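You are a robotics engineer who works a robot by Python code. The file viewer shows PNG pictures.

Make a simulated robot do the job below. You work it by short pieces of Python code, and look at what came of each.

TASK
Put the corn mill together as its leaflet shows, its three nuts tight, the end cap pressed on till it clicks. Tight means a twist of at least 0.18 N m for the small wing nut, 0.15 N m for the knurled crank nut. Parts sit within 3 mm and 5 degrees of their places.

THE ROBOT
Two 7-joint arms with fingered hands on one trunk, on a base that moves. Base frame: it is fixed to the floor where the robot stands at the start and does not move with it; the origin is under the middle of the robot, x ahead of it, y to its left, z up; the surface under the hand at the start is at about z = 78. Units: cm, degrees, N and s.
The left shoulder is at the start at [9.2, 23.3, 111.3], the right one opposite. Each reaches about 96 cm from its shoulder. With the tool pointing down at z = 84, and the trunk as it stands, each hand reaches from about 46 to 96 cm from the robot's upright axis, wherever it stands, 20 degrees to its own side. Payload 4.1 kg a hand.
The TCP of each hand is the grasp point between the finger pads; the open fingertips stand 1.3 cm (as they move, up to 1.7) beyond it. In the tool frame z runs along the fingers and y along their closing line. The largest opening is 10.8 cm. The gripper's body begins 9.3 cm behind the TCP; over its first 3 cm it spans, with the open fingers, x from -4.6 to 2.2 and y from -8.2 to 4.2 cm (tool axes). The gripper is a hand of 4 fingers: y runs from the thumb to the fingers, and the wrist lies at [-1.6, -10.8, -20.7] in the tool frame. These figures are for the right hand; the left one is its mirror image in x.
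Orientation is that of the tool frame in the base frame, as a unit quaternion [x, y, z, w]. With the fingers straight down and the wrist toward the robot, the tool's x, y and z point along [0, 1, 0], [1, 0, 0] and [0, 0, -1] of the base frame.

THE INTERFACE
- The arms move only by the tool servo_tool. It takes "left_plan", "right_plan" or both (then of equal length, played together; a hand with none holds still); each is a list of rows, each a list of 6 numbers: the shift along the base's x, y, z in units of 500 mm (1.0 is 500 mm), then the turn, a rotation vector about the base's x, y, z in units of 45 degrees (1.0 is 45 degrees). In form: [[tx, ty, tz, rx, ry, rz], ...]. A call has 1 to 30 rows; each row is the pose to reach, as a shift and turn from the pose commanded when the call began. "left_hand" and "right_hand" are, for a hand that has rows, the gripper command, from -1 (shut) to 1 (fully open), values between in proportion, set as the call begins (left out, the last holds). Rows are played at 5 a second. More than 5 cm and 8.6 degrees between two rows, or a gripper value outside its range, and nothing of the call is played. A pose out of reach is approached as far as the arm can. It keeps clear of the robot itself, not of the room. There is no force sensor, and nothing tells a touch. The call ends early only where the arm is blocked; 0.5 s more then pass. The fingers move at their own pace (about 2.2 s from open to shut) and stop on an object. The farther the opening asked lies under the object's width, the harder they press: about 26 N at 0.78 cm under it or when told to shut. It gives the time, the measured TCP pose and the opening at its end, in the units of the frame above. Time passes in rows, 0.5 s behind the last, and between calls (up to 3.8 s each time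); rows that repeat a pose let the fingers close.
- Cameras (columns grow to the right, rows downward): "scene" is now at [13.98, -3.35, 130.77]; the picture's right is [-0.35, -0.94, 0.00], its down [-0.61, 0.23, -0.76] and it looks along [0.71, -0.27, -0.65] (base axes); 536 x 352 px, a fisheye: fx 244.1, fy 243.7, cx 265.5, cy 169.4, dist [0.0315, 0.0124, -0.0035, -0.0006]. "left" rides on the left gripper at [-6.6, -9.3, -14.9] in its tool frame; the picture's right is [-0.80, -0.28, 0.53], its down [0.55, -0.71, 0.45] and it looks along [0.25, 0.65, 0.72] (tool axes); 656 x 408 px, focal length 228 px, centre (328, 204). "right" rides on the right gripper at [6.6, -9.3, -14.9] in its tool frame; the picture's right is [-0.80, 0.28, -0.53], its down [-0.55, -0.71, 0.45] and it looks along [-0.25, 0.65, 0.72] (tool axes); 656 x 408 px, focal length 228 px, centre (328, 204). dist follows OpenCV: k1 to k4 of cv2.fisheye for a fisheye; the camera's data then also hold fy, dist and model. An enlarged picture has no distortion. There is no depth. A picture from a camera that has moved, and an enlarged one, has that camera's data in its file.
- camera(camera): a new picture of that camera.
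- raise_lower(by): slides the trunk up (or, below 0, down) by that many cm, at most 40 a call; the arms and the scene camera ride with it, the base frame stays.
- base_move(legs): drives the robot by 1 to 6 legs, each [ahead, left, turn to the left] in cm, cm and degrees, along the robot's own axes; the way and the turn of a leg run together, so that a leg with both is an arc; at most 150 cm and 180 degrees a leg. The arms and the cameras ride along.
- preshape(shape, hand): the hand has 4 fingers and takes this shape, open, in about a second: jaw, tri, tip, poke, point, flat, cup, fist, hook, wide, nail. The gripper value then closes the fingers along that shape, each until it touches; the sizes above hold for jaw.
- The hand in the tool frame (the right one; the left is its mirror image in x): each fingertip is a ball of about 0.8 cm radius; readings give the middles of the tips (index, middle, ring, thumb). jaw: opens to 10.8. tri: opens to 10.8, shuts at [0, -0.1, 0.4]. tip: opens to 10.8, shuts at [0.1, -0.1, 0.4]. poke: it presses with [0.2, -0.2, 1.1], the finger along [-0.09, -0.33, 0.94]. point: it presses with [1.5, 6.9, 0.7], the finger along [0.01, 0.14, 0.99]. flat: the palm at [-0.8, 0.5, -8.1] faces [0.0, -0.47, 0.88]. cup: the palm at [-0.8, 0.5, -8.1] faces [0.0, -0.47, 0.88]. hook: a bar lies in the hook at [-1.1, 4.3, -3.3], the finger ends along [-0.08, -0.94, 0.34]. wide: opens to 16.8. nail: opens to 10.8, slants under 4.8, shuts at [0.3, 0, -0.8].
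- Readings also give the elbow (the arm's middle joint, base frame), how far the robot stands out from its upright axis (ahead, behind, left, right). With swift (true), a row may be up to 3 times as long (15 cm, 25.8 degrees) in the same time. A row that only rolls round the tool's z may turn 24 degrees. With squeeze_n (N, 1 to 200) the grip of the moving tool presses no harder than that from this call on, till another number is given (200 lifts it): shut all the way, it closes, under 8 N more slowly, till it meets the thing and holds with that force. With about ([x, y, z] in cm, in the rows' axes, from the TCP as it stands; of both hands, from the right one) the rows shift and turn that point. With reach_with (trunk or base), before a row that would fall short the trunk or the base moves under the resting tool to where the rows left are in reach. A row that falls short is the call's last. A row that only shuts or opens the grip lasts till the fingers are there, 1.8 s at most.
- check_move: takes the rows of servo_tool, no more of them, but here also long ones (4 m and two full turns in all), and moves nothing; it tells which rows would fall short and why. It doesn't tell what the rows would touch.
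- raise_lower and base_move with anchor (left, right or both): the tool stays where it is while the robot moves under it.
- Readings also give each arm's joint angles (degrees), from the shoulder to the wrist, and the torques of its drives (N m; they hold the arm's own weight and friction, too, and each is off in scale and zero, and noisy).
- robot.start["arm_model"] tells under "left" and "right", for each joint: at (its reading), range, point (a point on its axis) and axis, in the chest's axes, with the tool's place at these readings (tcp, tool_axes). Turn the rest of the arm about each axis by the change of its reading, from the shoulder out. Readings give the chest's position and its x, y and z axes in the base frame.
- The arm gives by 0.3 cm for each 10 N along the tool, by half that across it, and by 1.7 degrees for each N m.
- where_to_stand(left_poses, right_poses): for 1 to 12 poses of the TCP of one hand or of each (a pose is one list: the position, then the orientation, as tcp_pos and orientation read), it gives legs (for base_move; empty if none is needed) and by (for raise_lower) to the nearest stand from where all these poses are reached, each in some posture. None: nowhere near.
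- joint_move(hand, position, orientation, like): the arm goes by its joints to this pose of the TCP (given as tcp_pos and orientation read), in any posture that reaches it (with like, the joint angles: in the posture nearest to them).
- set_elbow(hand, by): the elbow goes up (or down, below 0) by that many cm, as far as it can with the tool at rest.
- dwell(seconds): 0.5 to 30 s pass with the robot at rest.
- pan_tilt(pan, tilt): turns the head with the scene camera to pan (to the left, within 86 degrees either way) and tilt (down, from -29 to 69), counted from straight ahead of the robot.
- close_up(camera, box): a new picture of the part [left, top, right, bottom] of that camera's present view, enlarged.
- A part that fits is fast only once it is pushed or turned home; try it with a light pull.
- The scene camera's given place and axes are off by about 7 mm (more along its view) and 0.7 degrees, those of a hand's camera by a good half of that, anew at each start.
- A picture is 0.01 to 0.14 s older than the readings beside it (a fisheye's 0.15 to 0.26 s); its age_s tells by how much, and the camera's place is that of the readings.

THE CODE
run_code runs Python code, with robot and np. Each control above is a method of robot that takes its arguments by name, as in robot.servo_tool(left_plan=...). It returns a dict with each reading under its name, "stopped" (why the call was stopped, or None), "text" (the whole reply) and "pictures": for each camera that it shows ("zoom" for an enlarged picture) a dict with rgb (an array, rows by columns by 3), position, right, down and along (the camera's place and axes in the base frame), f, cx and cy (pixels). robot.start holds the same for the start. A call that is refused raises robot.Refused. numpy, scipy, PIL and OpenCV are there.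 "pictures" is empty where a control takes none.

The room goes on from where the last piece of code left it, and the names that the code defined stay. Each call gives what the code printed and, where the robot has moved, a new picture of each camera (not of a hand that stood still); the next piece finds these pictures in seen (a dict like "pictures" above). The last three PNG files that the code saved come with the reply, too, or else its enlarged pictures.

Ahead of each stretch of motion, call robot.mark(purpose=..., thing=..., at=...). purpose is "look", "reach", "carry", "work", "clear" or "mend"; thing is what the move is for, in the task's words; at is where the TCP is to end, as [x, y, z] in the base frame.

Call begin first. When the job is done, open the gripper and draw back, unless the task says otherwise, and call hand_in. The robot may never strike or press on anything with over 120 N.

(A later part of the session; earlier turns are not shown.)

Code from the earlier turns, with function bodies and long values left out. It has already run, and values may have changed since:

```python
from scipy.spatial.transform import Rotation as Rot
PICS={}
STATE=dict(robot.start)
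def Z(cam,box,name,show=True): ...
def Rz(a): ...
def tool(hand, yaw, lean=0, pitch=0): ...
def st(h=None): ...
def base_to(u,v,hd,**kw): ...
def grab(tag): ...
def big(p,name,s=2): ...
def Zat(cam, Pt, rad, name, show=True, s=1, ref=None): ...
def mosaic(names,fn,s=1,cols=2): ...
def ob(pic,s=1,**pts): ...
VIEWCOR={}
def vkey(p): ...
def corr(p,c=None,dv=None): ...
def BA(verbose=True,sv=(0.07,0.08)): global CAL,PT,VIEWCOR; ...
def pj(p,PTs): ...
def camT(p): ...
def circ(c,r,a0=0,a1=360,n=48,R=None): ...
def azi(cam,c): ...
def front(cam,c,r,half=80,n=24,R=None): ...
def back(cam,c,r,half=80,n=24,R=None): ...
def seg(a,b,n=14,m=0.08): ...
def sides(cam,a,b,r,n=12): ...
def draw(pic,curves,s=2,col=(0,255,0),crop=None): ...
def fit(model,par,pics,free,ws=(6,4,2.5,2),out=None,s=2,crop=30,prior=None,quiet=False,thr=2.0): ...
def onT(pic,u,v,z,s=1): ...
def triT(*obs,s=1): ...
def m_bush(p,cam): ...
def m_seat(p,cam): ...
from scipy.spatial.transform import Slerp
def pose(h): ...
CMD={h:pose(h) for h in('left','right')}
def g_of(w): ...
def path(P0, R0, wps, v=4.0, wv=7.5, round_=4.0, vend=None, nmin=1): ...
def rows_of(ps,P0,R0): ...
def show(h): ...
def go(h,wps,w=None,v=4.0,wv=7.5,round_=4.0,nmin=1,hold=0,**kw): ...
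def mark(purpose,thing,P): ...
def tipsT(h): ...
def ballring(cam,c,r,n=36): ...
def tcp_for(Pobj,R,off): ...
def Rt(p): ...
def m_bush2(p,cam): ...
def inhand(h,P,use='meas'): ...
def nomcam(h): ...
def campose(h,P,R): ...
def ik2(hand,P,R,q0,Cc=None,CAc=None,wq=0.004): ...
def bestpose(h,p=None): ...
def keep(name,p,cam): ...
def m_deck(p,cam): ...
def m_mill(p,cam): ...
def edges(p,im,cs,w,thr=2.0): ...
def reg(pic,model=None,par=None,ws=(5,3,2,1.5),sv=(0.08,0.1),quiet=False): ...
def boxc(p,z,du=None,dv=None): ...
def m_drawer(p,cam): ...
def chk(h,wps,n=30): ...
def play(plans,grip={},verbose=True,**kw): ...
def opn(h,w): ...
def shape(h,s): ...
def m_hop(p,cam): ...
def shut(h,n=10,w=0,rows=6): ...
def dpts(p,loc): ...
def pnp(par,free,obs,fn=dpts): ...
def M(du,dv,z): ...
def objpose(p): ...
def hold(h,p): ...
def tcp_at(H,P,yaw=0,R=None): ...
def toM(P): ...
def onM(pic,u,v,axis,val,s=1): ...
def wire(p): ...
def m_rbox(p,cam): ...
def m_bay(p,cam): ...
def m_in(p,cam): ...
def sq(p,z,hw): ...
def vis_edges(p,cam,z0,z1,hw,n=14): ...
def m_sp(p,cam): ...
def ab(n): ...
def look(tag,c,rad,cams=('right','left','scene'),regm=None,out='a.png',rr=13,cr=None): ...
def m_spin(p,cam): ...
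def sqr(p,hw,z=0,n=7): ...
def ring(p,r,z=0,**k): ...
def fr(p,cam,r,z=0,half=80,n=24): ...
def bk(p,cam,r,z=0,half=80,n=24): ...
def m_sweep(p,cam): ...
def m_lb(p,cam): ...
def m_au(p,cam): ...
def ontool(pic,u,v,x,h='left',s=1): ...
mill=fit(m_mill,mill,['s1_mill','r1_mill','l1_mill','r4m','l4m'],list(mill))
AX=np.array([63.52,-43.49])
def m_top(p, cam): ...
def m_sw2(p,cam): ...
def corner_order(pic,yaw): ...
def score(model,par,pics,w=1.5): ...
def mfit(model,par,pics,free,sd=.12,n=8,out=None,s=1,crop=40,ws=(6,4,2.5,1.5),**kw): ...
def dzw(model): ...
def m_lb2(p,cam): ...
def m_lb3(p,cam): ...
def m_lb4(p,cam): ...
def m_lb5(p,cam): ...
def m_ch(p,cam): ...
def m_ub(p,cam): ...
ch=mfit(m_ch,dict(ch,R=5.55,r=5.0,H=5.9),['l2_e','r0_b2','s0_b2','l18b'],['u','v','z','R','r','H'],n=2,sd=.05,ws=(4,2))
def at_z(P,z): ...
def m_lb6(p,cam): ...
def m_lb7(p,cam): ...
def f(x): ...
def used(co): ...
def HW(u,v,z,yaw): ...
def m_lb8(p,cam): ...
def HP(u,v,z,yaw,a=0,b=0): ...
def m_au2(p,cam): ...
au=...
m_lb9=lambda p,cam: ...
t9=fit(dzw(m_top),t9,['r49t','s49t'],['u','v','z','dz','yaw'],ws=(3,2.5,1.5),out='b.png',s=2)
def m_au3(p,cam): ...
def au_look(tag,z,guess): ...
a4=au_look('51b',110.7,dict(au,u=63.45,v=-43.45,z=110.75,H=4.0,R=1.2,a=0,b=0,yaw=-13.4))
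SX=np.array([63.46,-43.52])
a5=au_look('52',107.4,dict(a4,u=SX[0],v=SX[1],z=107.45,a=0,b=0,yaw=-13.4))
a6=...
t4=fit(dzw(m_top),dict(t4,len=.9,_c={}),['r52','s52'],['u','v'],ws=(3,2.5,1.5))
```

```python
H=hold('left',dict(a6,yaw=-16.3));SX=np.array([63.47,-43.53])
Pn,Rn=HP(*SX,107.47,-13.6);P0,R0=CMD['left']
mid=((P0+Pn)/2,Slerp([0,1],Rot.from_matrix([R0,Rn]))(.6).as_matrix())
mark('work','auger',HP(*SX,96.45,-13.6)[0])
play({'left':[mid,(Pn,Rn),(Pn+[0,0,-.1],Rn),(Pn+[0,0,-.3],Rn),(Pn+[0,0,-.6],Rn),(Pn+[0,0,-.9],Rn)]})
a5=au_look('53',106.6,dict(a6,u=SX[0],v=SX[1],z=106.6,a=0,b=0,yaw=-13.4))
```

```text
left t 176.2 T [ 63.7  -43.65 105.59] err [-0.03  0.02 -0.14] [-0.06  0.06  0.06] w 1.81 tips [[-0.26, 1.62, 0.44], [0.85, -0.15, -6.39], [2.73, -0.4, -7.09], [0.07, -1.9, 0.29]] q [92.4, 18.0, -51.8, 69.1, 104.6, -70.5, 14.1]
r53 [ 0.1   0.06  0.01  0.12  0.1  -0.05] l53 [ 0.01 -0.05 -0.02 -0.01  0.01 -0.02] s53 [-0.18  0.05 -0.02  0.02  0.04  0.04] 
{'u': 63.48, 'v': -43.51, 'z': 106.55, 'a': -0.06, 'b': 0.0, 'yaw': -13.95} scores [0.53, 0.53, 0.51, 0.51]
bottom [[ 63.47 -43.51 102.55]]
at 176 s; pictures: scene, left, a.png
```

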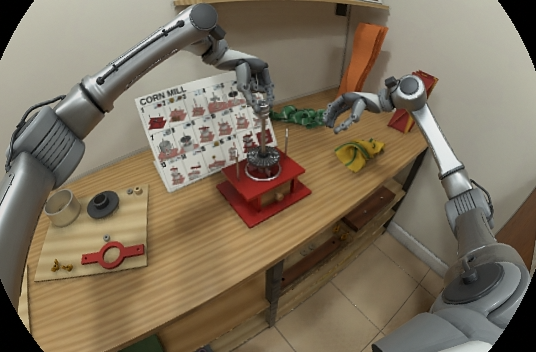

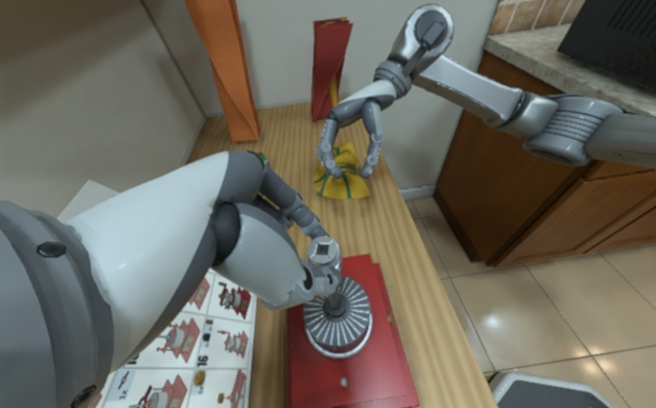

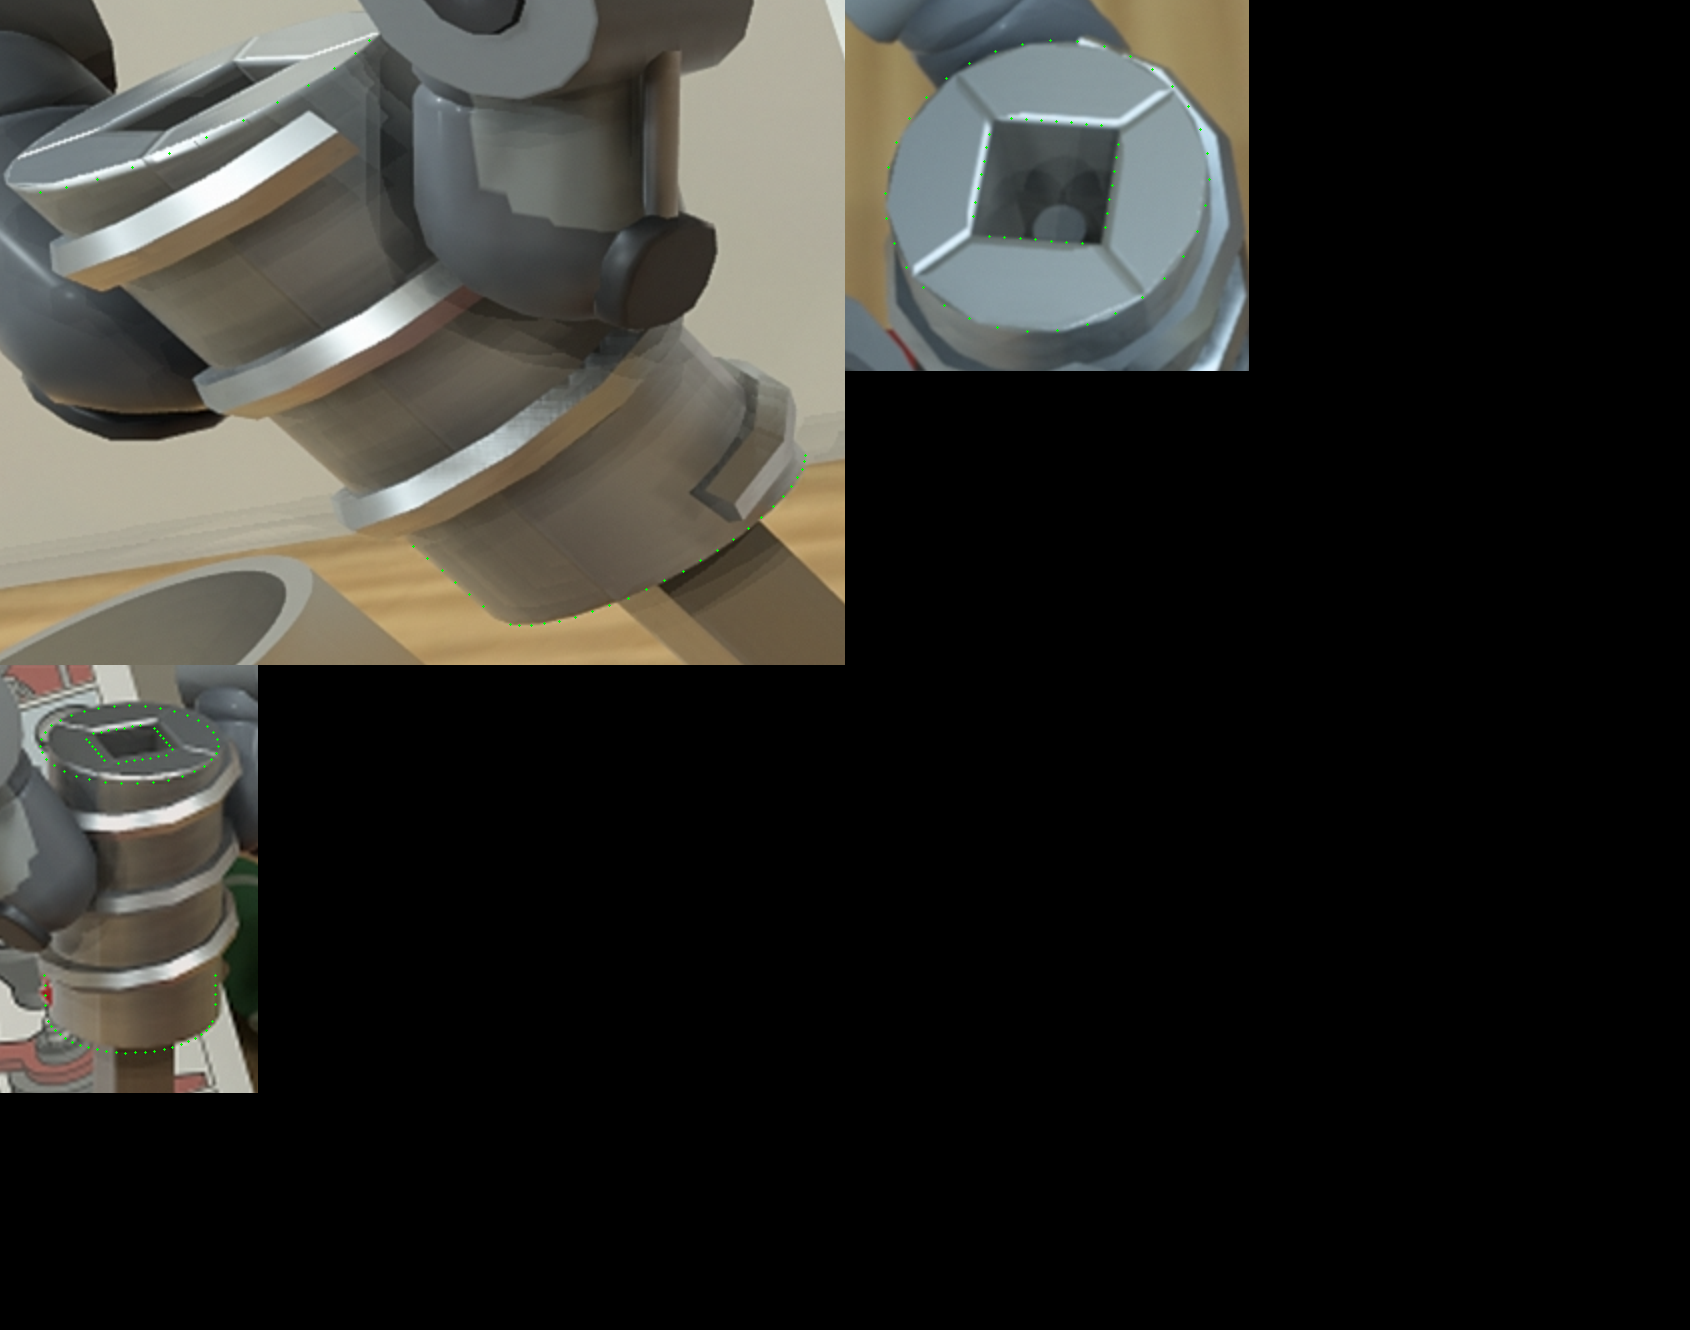

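```python
P0,R0=CMD['left']
go('left',[(P0+[0.02,0.02,-(106.55-96.47)],R0)],v=1.5)
look('54',[AX[0],AX[1],94.5],4.5,out=None)
a8=mfit(dzw(m_au3),dict(a5,z=96.45,dz=0),['r54','s54'],['u','v','z'],ws=(8,6,4,2.5,1.5),sd=.1,n=6)
mosaic(['r54','s54','l54'],'a.png')
print('wall',[onT('l41',*uv,77.9) for uv in()], onT('L2',330,100,77.9) if 0 else '')
big(PICS['s0_b1'],'b.png',1)
```

```text
left t 178.5 T [ 63.72 -43.62  95.62] err [-0.03  0.03 -0.03] [-0.08  0.06 -0.05] w 1.79 tips [[-0.26, 1.62, 0.44], [0.85, -0.15, -6.39], [2.73, -0.4, -7.09], [0.07, -1.9, 0.29]] q [84.6, 17.5, -57.2, 73.0, 100.8, -63.4, 12.0]
r54 [ 0.08  0.03  0.01 -0.04 -0.01 -0.1 ] l54 [-0.02 -0.04 -0.03  0.04 -0.02 -0.21] s54 [-0.21  0.02  0.   -0.    0.06  0.03] 
{'u': 63.45, 'v': -43.49, 'z': 96.46} scores [0.61, 0.61, 0.61, 0.61]
wall []
at 178 s; pictures: scene, left, a.png, b.png
```

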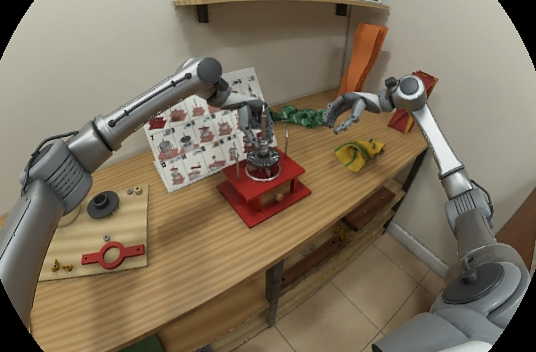

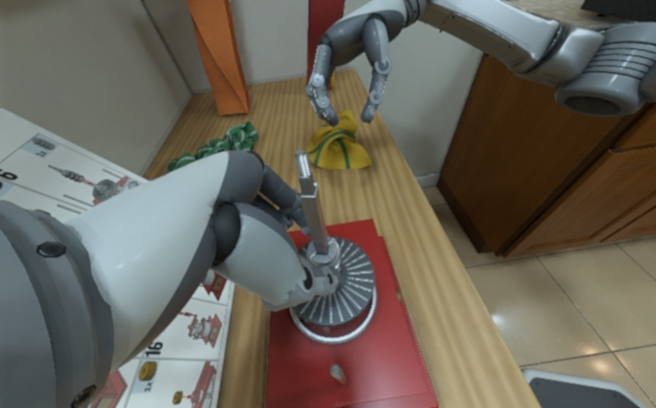

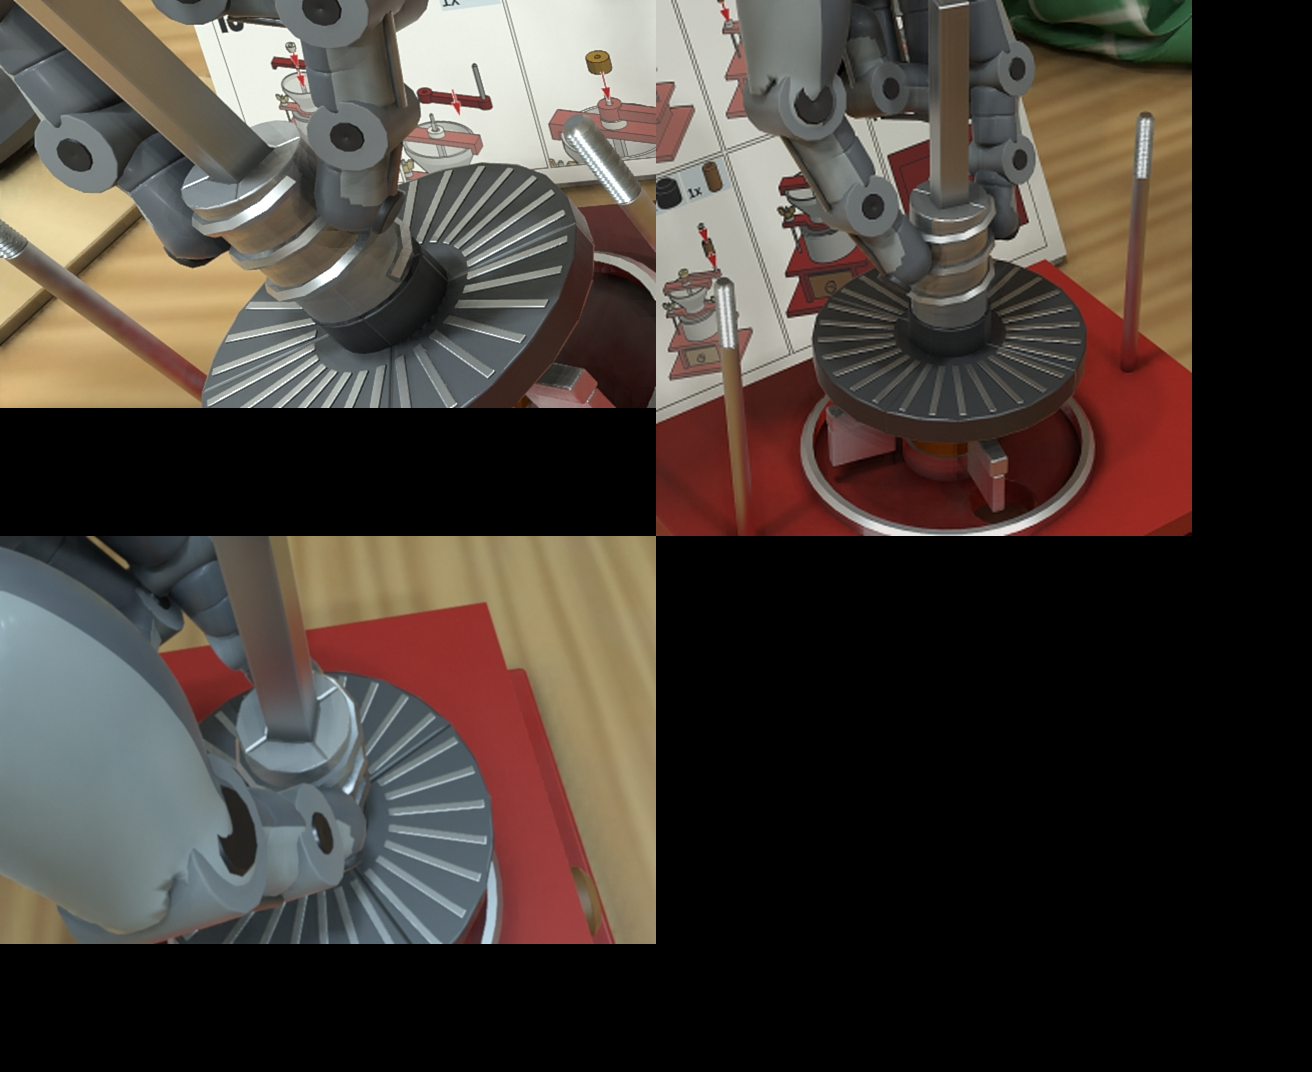

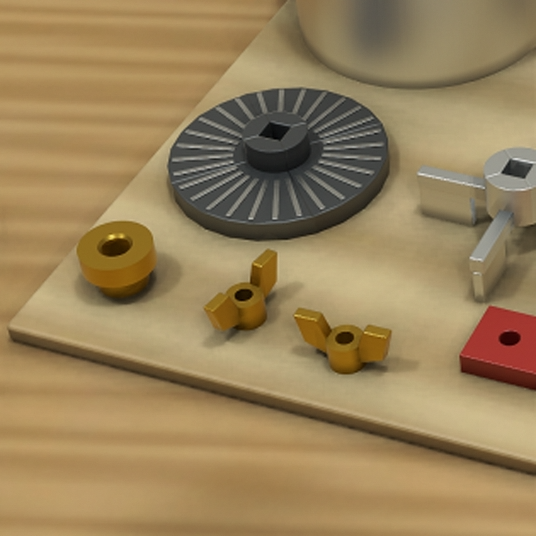

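```python
keep('L54',seen['left'],'left')
print([onT('L54',*uv,77.9) for uv in((148,172),(190,97))])
Rc=tool('left',-15,26)
Pc=tcp_for([ch['u'],ch['v'],82.6],Rc,[0.9,0,0])
P0,R0=CMD['left']
wps=[(P0+[1.6,0.2,2.6],R0),(P0+[4.0,2,6],None),([70,-26,101],tool('left',-70,27)),([84,10,94],tool('left',-20,26)),(Pc+[0,0,7],Rc)]
chk('left',wps+[(Pc,Rc)])
print(Pc)
```

```text
[array([107.63, -83.43,  77.9 ]), array([ 110.13, -127.95,   77.9 ])]
10 rows: every row is in reach
[88.37 15.36 82.99]
at 178 s; pictures: scene
```

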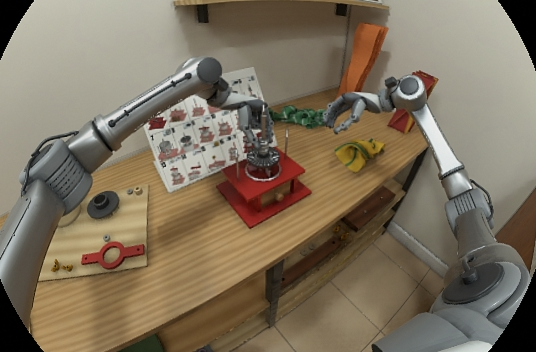

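```python
mark('clear','auger',wps[1][0])
opn('left',3.8)
ps=path(P0,R0,wps,v=4,round_=3)
mark('reach','chamber',Pc)
play({'left':ps})
shape('left','wide')
for c in('left','scene'): Zat(c,[ch['u'],ch['v'],84],9,c[0]+'55',False)
look('55b',[AX[0],AX[1],91],7,cams=('right','scene'),out=None)
mosaic(['l55','s55','r55b','s55b'],'a.png');print(tipsT('left'))
```

```text
left t 180.0 T [ 63.73 -43.63  95.65] err [-0.02  0.02 -0.  ] [-0.06  0.06  0.06] w 3.91 tips [[0.04, 2.68, 0.38], [0.89, -0.41, -5.2], [2.65, -0.77, -6.0], [0.17, -2.82, 0.29]] q [84.6, 17.5, -57.2, 72.9, 100.9, -63.4, 12.0]
left t 185.2 T [88.4  15.5  89.89] err [ 0.03  0.14 -0.1 ] [-0.08  0.27 -0.01] w 3.91 tips [[0.04, 2.68, 0.38], [0.9, -0.39, -5.04], [2.65, -0.77, -6.0], [0.17, -2.82, 0.29]] q [52.5, 78.3, -49.5, 90.8, 95.5, -46.0, 29.3]
left t 186.1 T [88.41 15.4  89.89] err [ 0.04  0.04 -0.1 ] [-0.08  0.27 -0.01] w 15.68 tips [[-0.74, 9.05, -1.89], [0.98, 8.44, -1.52], [2.81, 8.26, -1.7], [1.0, -8.88, -1.53]] q [52.4, 78.3, -49.5, 90.9, 95.4, -45.9, 29.4]
r55b [-0.02  0.03  0.02  0.05  0.01 -0.02] s55b [-0.19  0.03 -0.03  0.    0.04  0.01] 
[[97.2  13.22 91.87]
 [96.96 14.71 90.79]
 [97.23 16.42 90.14]
 [80.24 19.22 90.86]]
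at 186 s; pictures: scene, left, a.png
```

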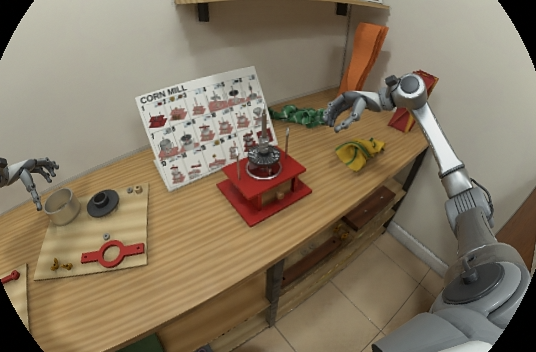

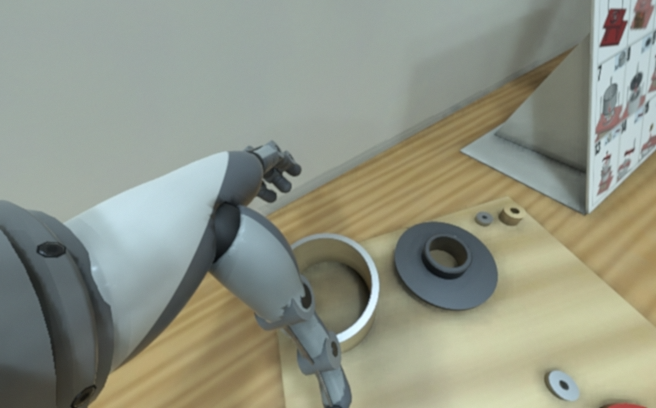

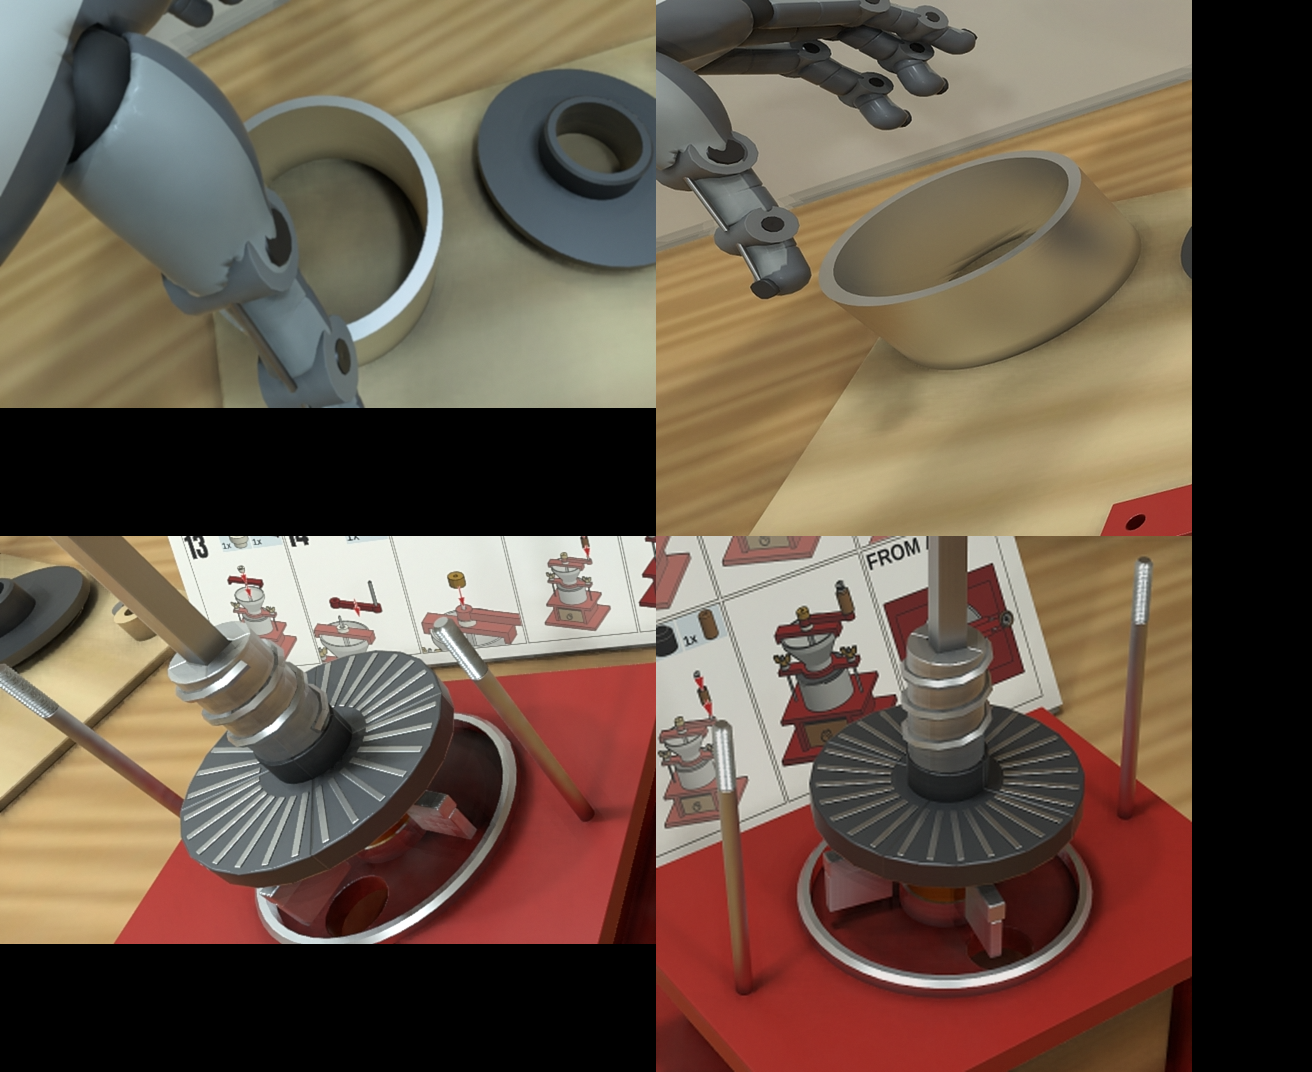

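```python
c1=fit(m_ch,ch,['s55','l55'],['u','v','z'],ws=(4,2.5,1.5))
P1=CMD['left'][0]+[0,0,-4.3]
go('left',[(P1,Rc)],w=13.2,v=1.6)
T_=np.array(STATE['left_fingertips']);print(T_)
```

```text
{'u': 88.62, 'v': 16.11, 'z': 84.54} med px 0.23
left t 187.6 T [88.3  15.32 85.7 ] err [-0.07 -0.04  0.01] [-0.08  0.27 -0.01] w 13.26 tips [[-0.84, 7.35, -0.34], [1.04, 7.35, -0.34], [2.65, 7.51, -0.69], [0.94, -7.29, -0.47]] q [49.2, 76.3, -50.1, 90.0, 93.6, -42.5, 28.4]
[[-0.84  7.35 -0.34]
 [ 1.04  7.35 -0.34]
 [ 2.65  7.51 -0.69]
 [ 0.94 -7.29 -0.47]]
at 188 s; pictures: scene, left
```

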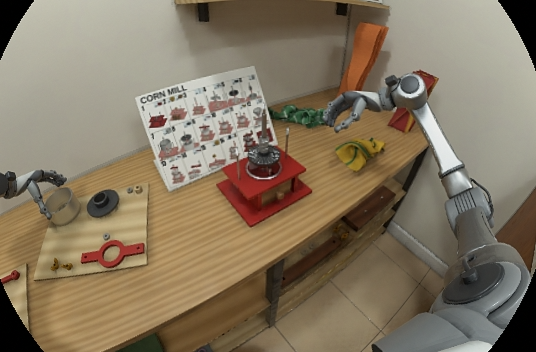

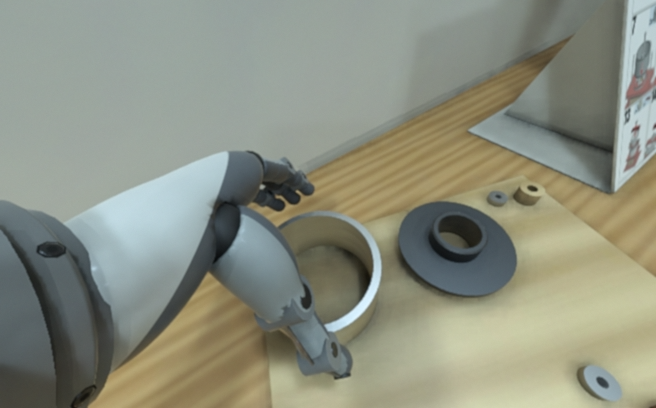

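```python
Pc=tcp_for([88.6,16.12,82.65],Rc,[0.82,0,0.2]);print(Pc)
go('left',[(Pc,Rc)],v=1.8)
shut('left',22,rows=5)
for c in('left','scene','right'): Zat(c,[ch['u'],ch['v'],83],8,c[0]+'56',False)
c2=mfit(m_ch,dict(ch,a=0,b=0),['s56','l56','r56'],['u','v','z','a','b'],ws=(6,4,2.5,1.5),n=6)
mosaic([draw(n,m_ch(c2,camT(corr(n))),1) for n in('l56','s56','r56')],'a.png');print(tipsT('left'))
```

```text
[88.43 15.49 83.19]
left t 188.6 T [88.44 15.53 83.16] err [ 0.01  0.03 -0.03] [-0.16  0.35 -0.02] w 13.25 tips [[-0.75, 7.24, -0.35], [1.04, 7.35, -0.34], [2.65, 7.51, -0.69], [0.87, -7.3, -0.37]] q [48.0, 75.0, -51.8, 88.9, 93.3, -39.9, 27.2]
left t 191.3 T [88.41 15.56 83.31] err [-0.02  0.07  0.12] [-0.01  0.18 -0.09] w 10.56 tips [[-0.93, 6.32, 0.13], [0.98, 6.37, 0.37], [2.78, 6.0, -0.03], [0.69, -5.96, 0.22]] q [48.2, 75.1, -51.8, 88.8, 93.3, -40.1, 27.2]
{'u': 88.75, 'v': 15.99, 'z': 84.52, 'a': 0.06, 'b': 0.07} scores [0.52, 0.52, 0.51, 0.43]
[[94.28 13.06 83.58]
 [94.74 14.6  82.53]
 [94.85 16.43 82.1 ]
 [82.79 17.62 82.83]]
at 191 s; pictures: scene, left, a.png
```

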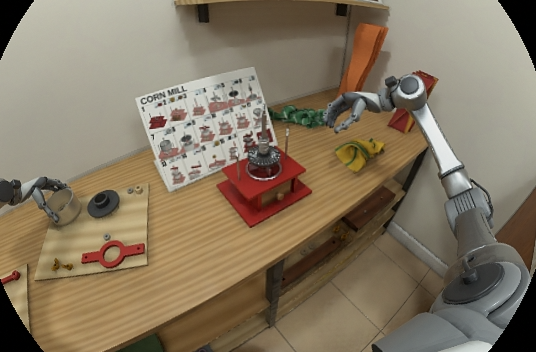

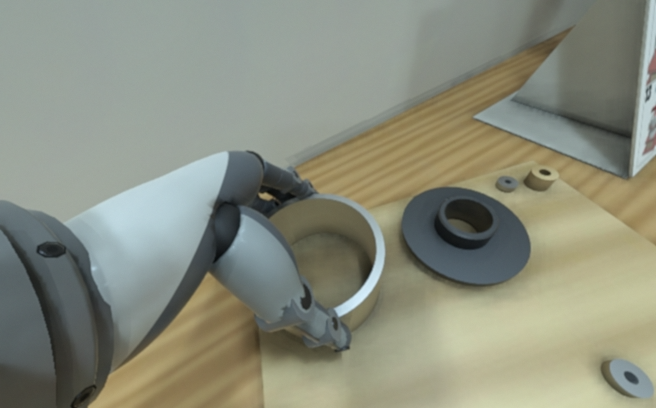

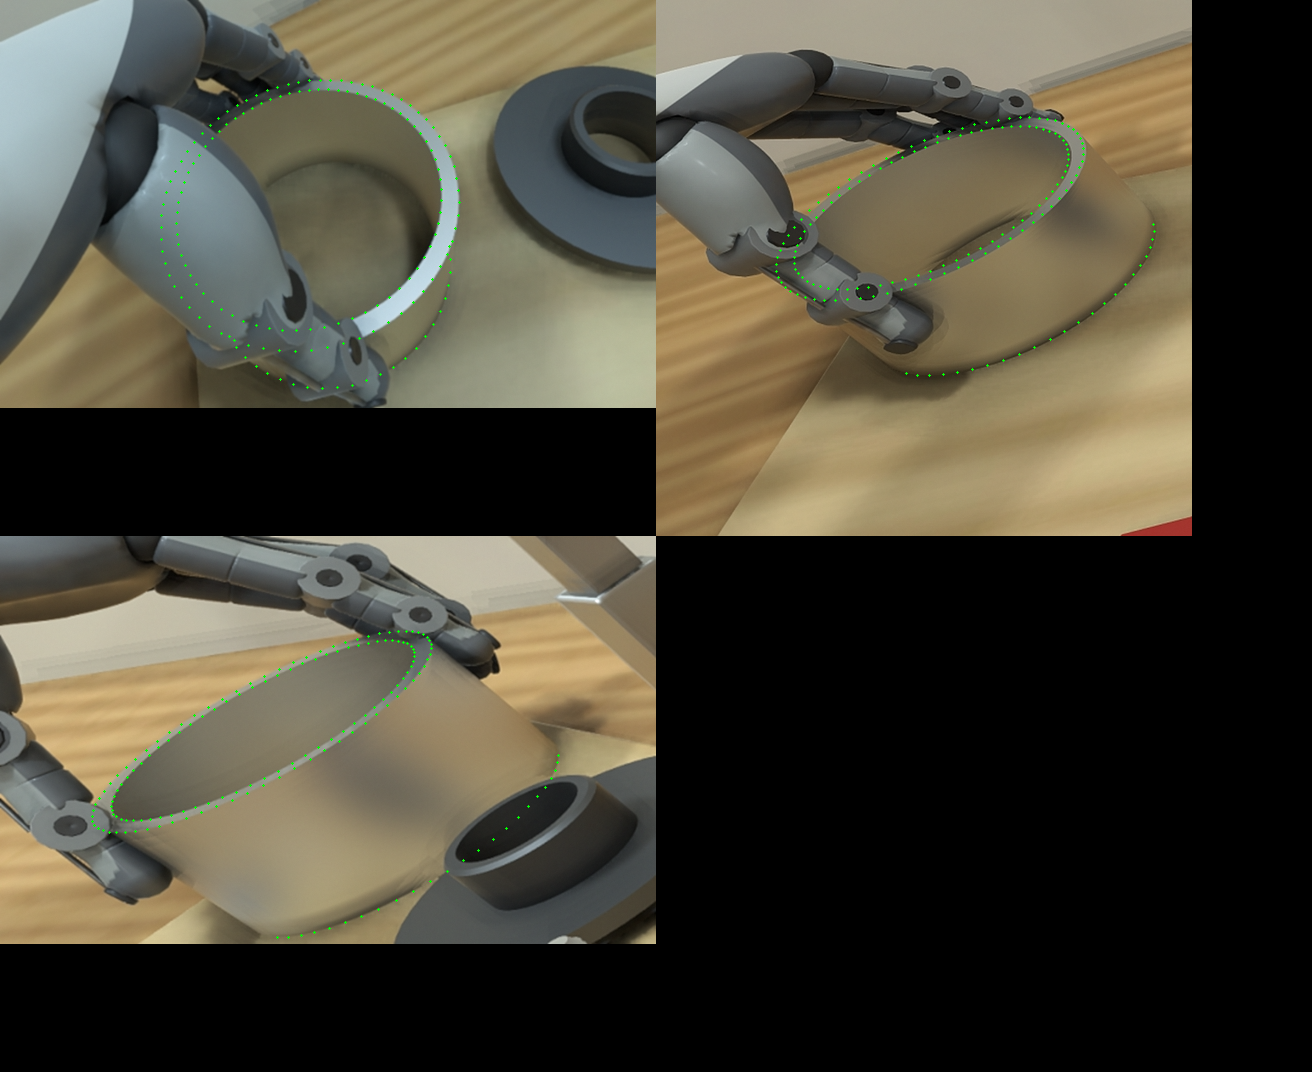

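```python
H=hold('left',dict(c2,a=0,b=0,yaw=0));SX=np.array([mill['u'],mill['v']])
wps=[HP(88.3,15.7,90,0),HP(74,-6,108,1),HP(65,-33,114.2,3),HP(*SX,114.2,4),HP(*SX,103.5,4)]
chk('left',wps+[HP(*SX,92.2,4)])
mark('carry','chamber',HP(*SX,92.2,4)[0])
go('left',wps,v=3.6,round_=3.5)
look('57',[AX[0],AX[1],101],9,out=None)
c3=mfit(m_ch,dict(c2,u=SX[0],v=SX[1],z=103.5,a=0,b=0),['s57','l57','r57'],['u','v','z','a','b'],ws=(10,6,4,2.5,1.5),n=8)
mosaic([draw(n,m_ch(c3,camT(corr(n))),1) for n in('r57','l57','s57')],'a.png')
```

```text
14 rows: every row is in reach
left t 197.9 T [ 63.25 -43.82 102.08] err [ 0.02  0.19 -0.09] [-0.06 -0.01 -0.37] w 10.57 tips [[-0.93, 6.32, 0.13], [0.91, 6.36, 0.43], [2.57, 5.97, 0.05], [0.68, -5.92, 0.16]] q [92.2, 22.1, -69.9, 102.3, 51.5, -79.1, 114.2]
r57 [ 0.05 -0.02 -0.    0.06  0.05 -0.  ] l57 [ 0.01  0.02 -0.04  0.02 -0.04 -0.1 ] s57 [-0.27  0.   -0.   -0.01  0.12  0.04] 
{'u': 63.57, 'v': -43.47, 'z': 103.28, 'a': -3.36, 'b': 0.98} scores [0.52, 0.52, 0.51, 0.51]
at 198 s; pictures: scene, left, a.png
```

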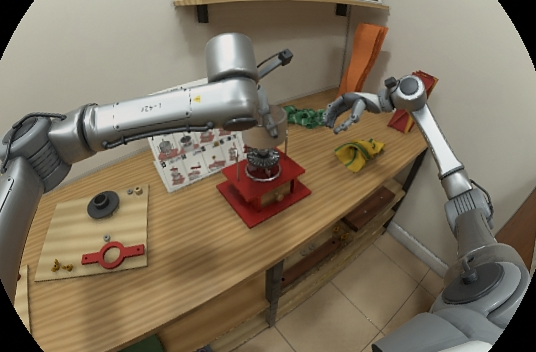

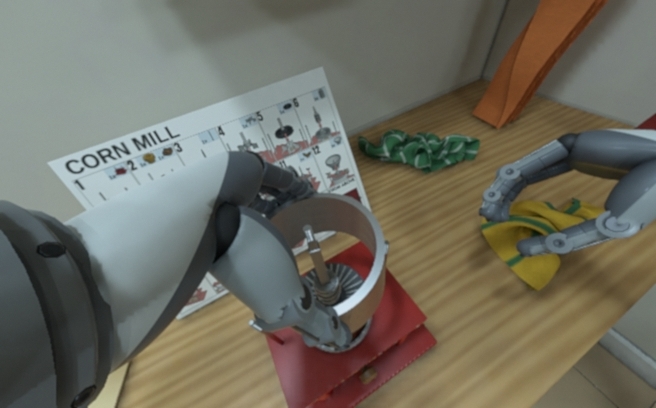

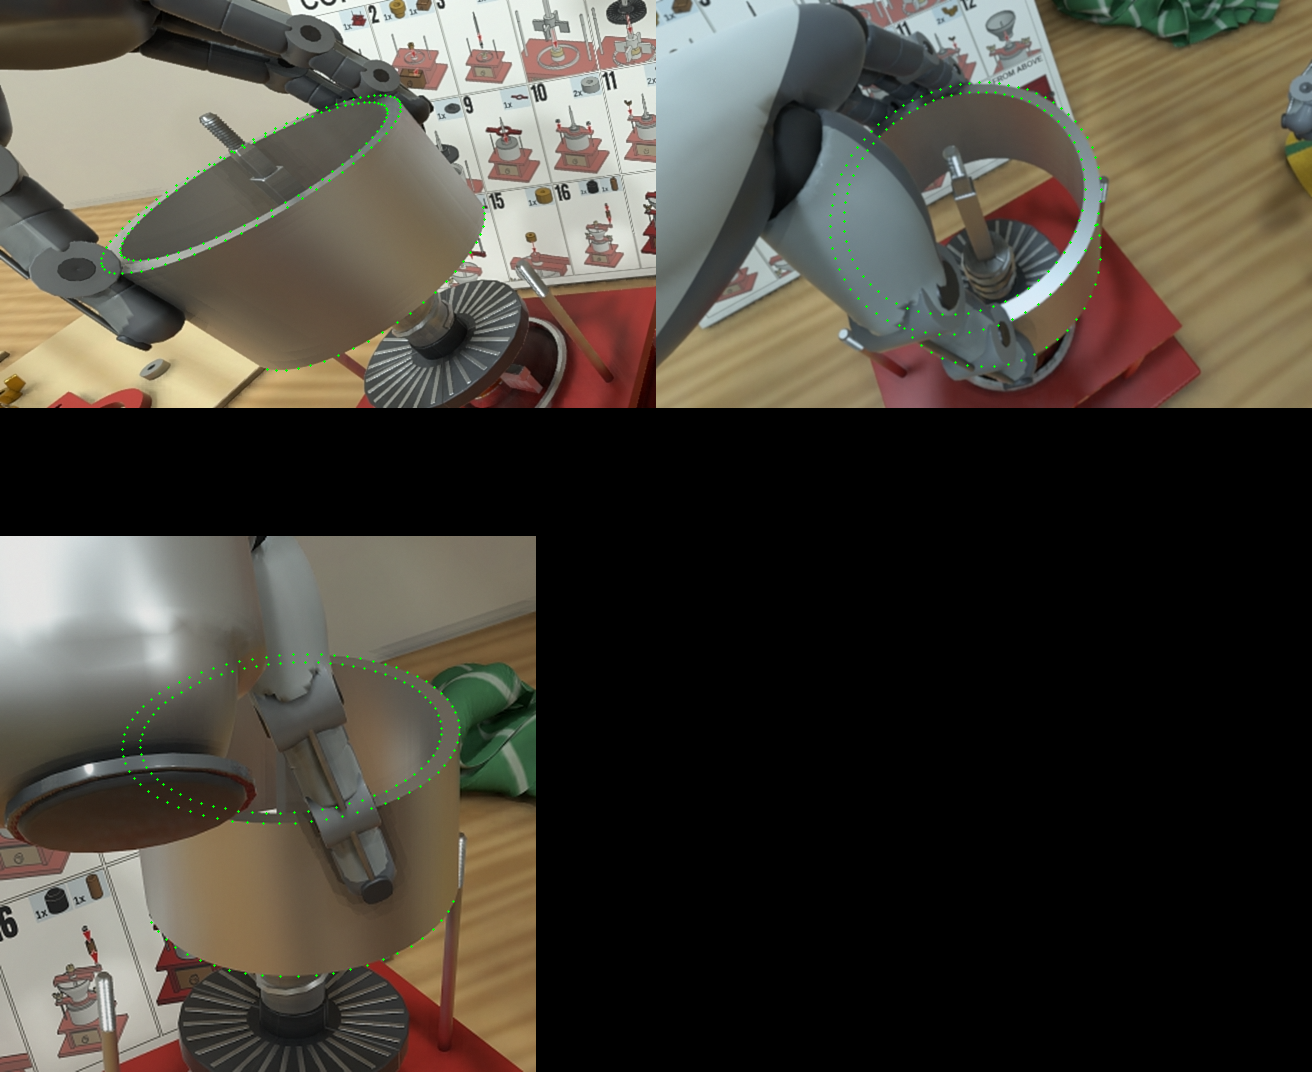

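```python
keep('L57',seen['left'],'left');Z('right',[0,0,656,408],'R57',False)
def future(p,zend,yawend):
    # mill features at the seat, drawn in the part's present frame
    Rw=Rt(p)@Rz(-yawend+p.get('yaw',0)*0);c=np.array([p['u'],p['v'],p['z']])
    f=lambda P:c+(np.array(P)-[SX[0],SX[1],zend])@Rw.T
    cs=[]
    for dx,dy in((.6,0),(-.6,0),(0,.6),(0,-.6)): cs.append(f(seg([SX[0]+dx,SX[1]+dy,zend],[SX[0]+dx,SX[1]+dy,103.2],30,0)))
    cs.append(f(seg([*SX,103.2],[*SX,106.1],10,0)))
    cs.append(f(seg(M(0,7.82,90),M(0,7.82,96.65),20,0)))
    return cs
cs=future(c3,92.2,0)
mosaic([draw('L57',cs,2),draw('R57',cs,2)],'a.png',cols=1)
print([inhand('left',c[-1]).round(1) for c in cs])
```

```text
[array([ -4.3,   0.9, -11.5]), array([ -4.5,  -0.3, -11.4]), array([ -3.8,   0.2, -11.6]), array([ -4.9,   0.4, -11.2]), array([ -5.5,   0.3, -14.1]), array([ 5.2, -1.4, -8.3])]
at 198 s; pictures: a.png
```

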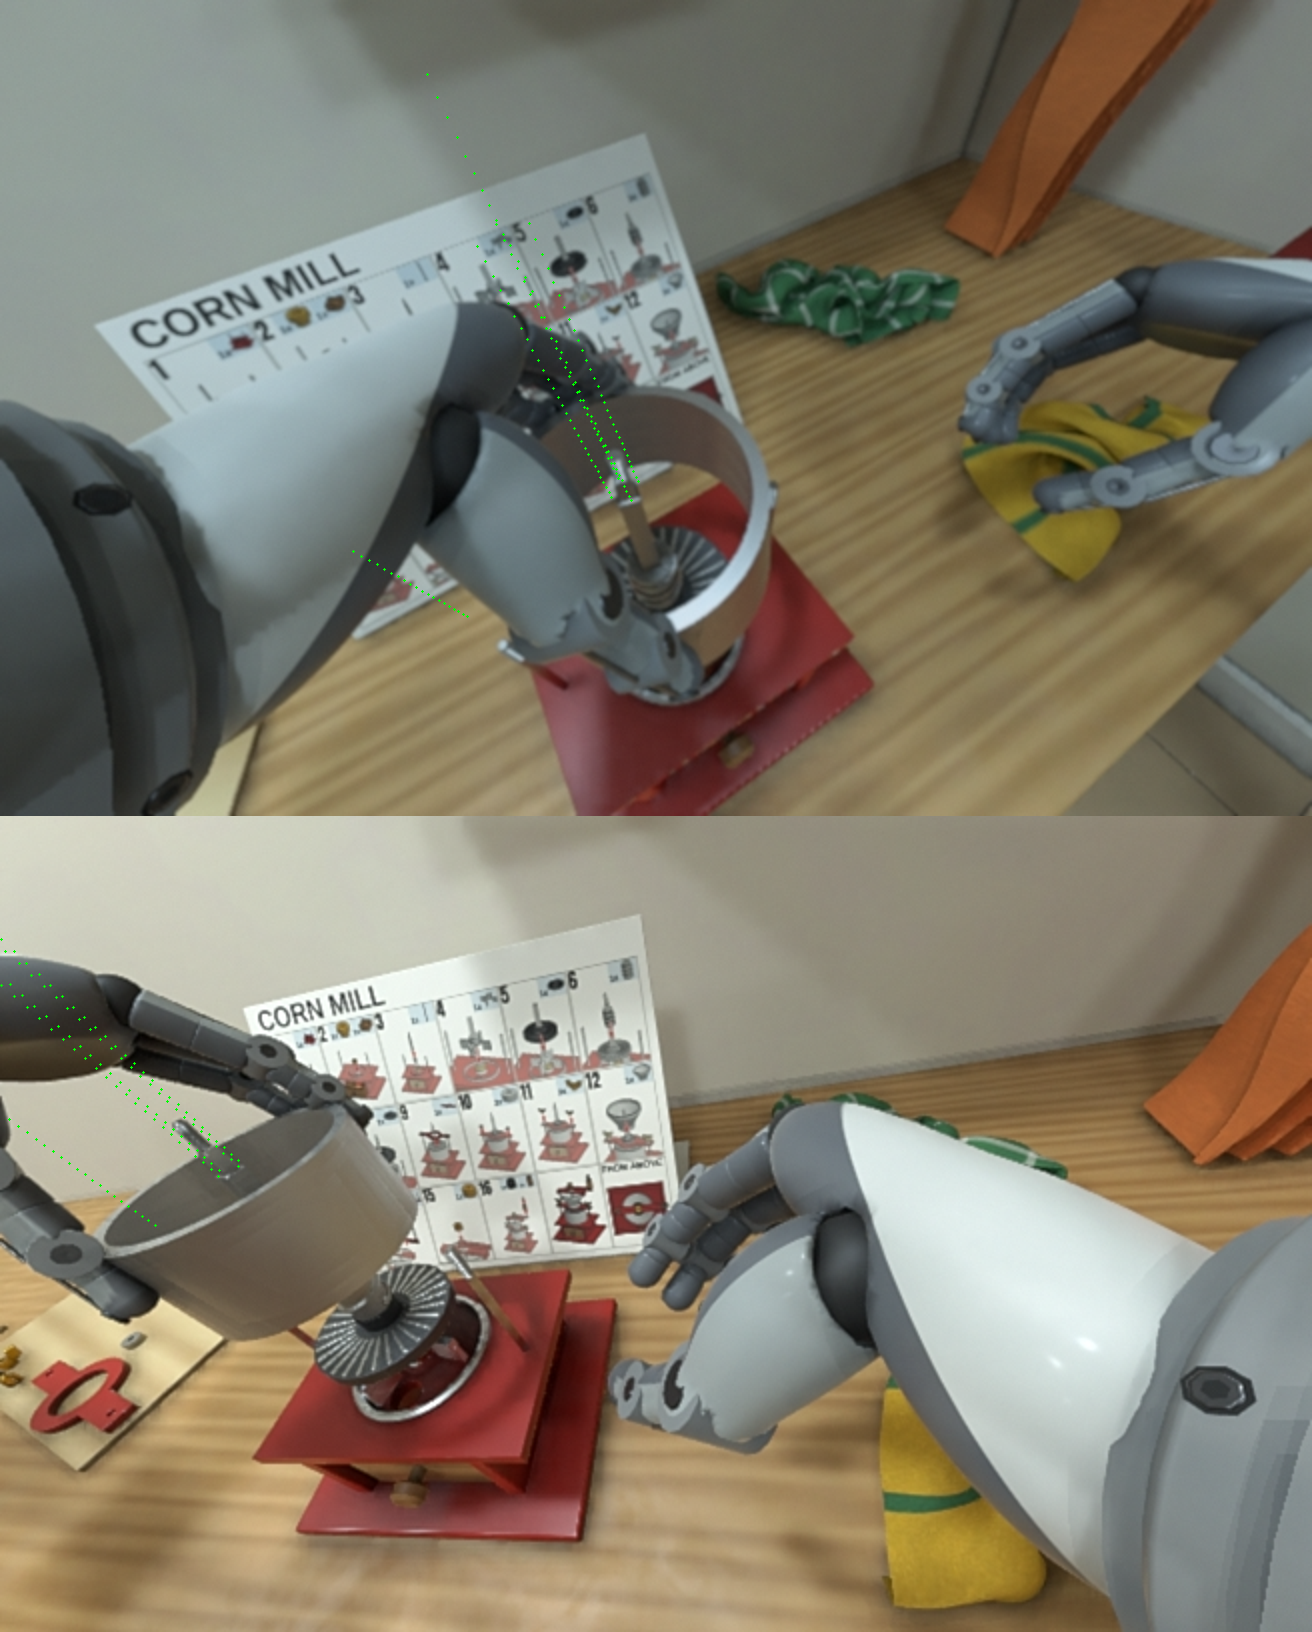

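```python
H=hold('left',dict(c3,yaw=4))
go('left',[HP(*SX,101,4,.5,-.1),HP(*SX,93.3,4,.5,-.1)],v=1.8,wv=3,round_=1)
look('58',[AX[0],AX[1],91],9,out=None)
c4=mfit(m_ch,dict(c2,u=SX[0],v=SX[1],z=93.3,a=0,b=0),['s58','l58','r58'],['u','v','z','a','b'],ws=(10,6,4,2.5,1.5),n=8)
mosaic([draw(n,m_ch(c4,camT(corr(n))),1) for n in('r58','l58','s58')],'a.png');print(dpts(c4,[[0,0,-5.92]]))
```

```text
left t 200.0 T [ 63.11 -44.    92.09] err [-0.08 -0.06 -0.06] [ 0.28 -0.02  0.16] w 10.57 tips [[-0.93, 6.32, 0.13], [0.91, 6.36, 0.43], [2.57, 5.97, 0.05], [0.68, -5.92, 0.16]] q [86.5, 18.7, -77.7, 100.8, 43.8, -77.6, 116.4]
r58 [ 0.04  0.    0.01  0.08  0.16 -0.08] l58 [-0.03 -0.02 -0.11  0.03 -0.01 -0.04] s58 [-0.11  0.04 -0.08  0.01 -0.02 -0.06] 
{'u': 63.44, 'v': -43.6, 'z': 93.29, 'a': 0.33, 'b': 0.01} scores [0.53, 0.53, 0.53, 0.53]
[[ 63.44 -43.57  87.37]]
at 200 s; pictures: scene, left, a.png
```

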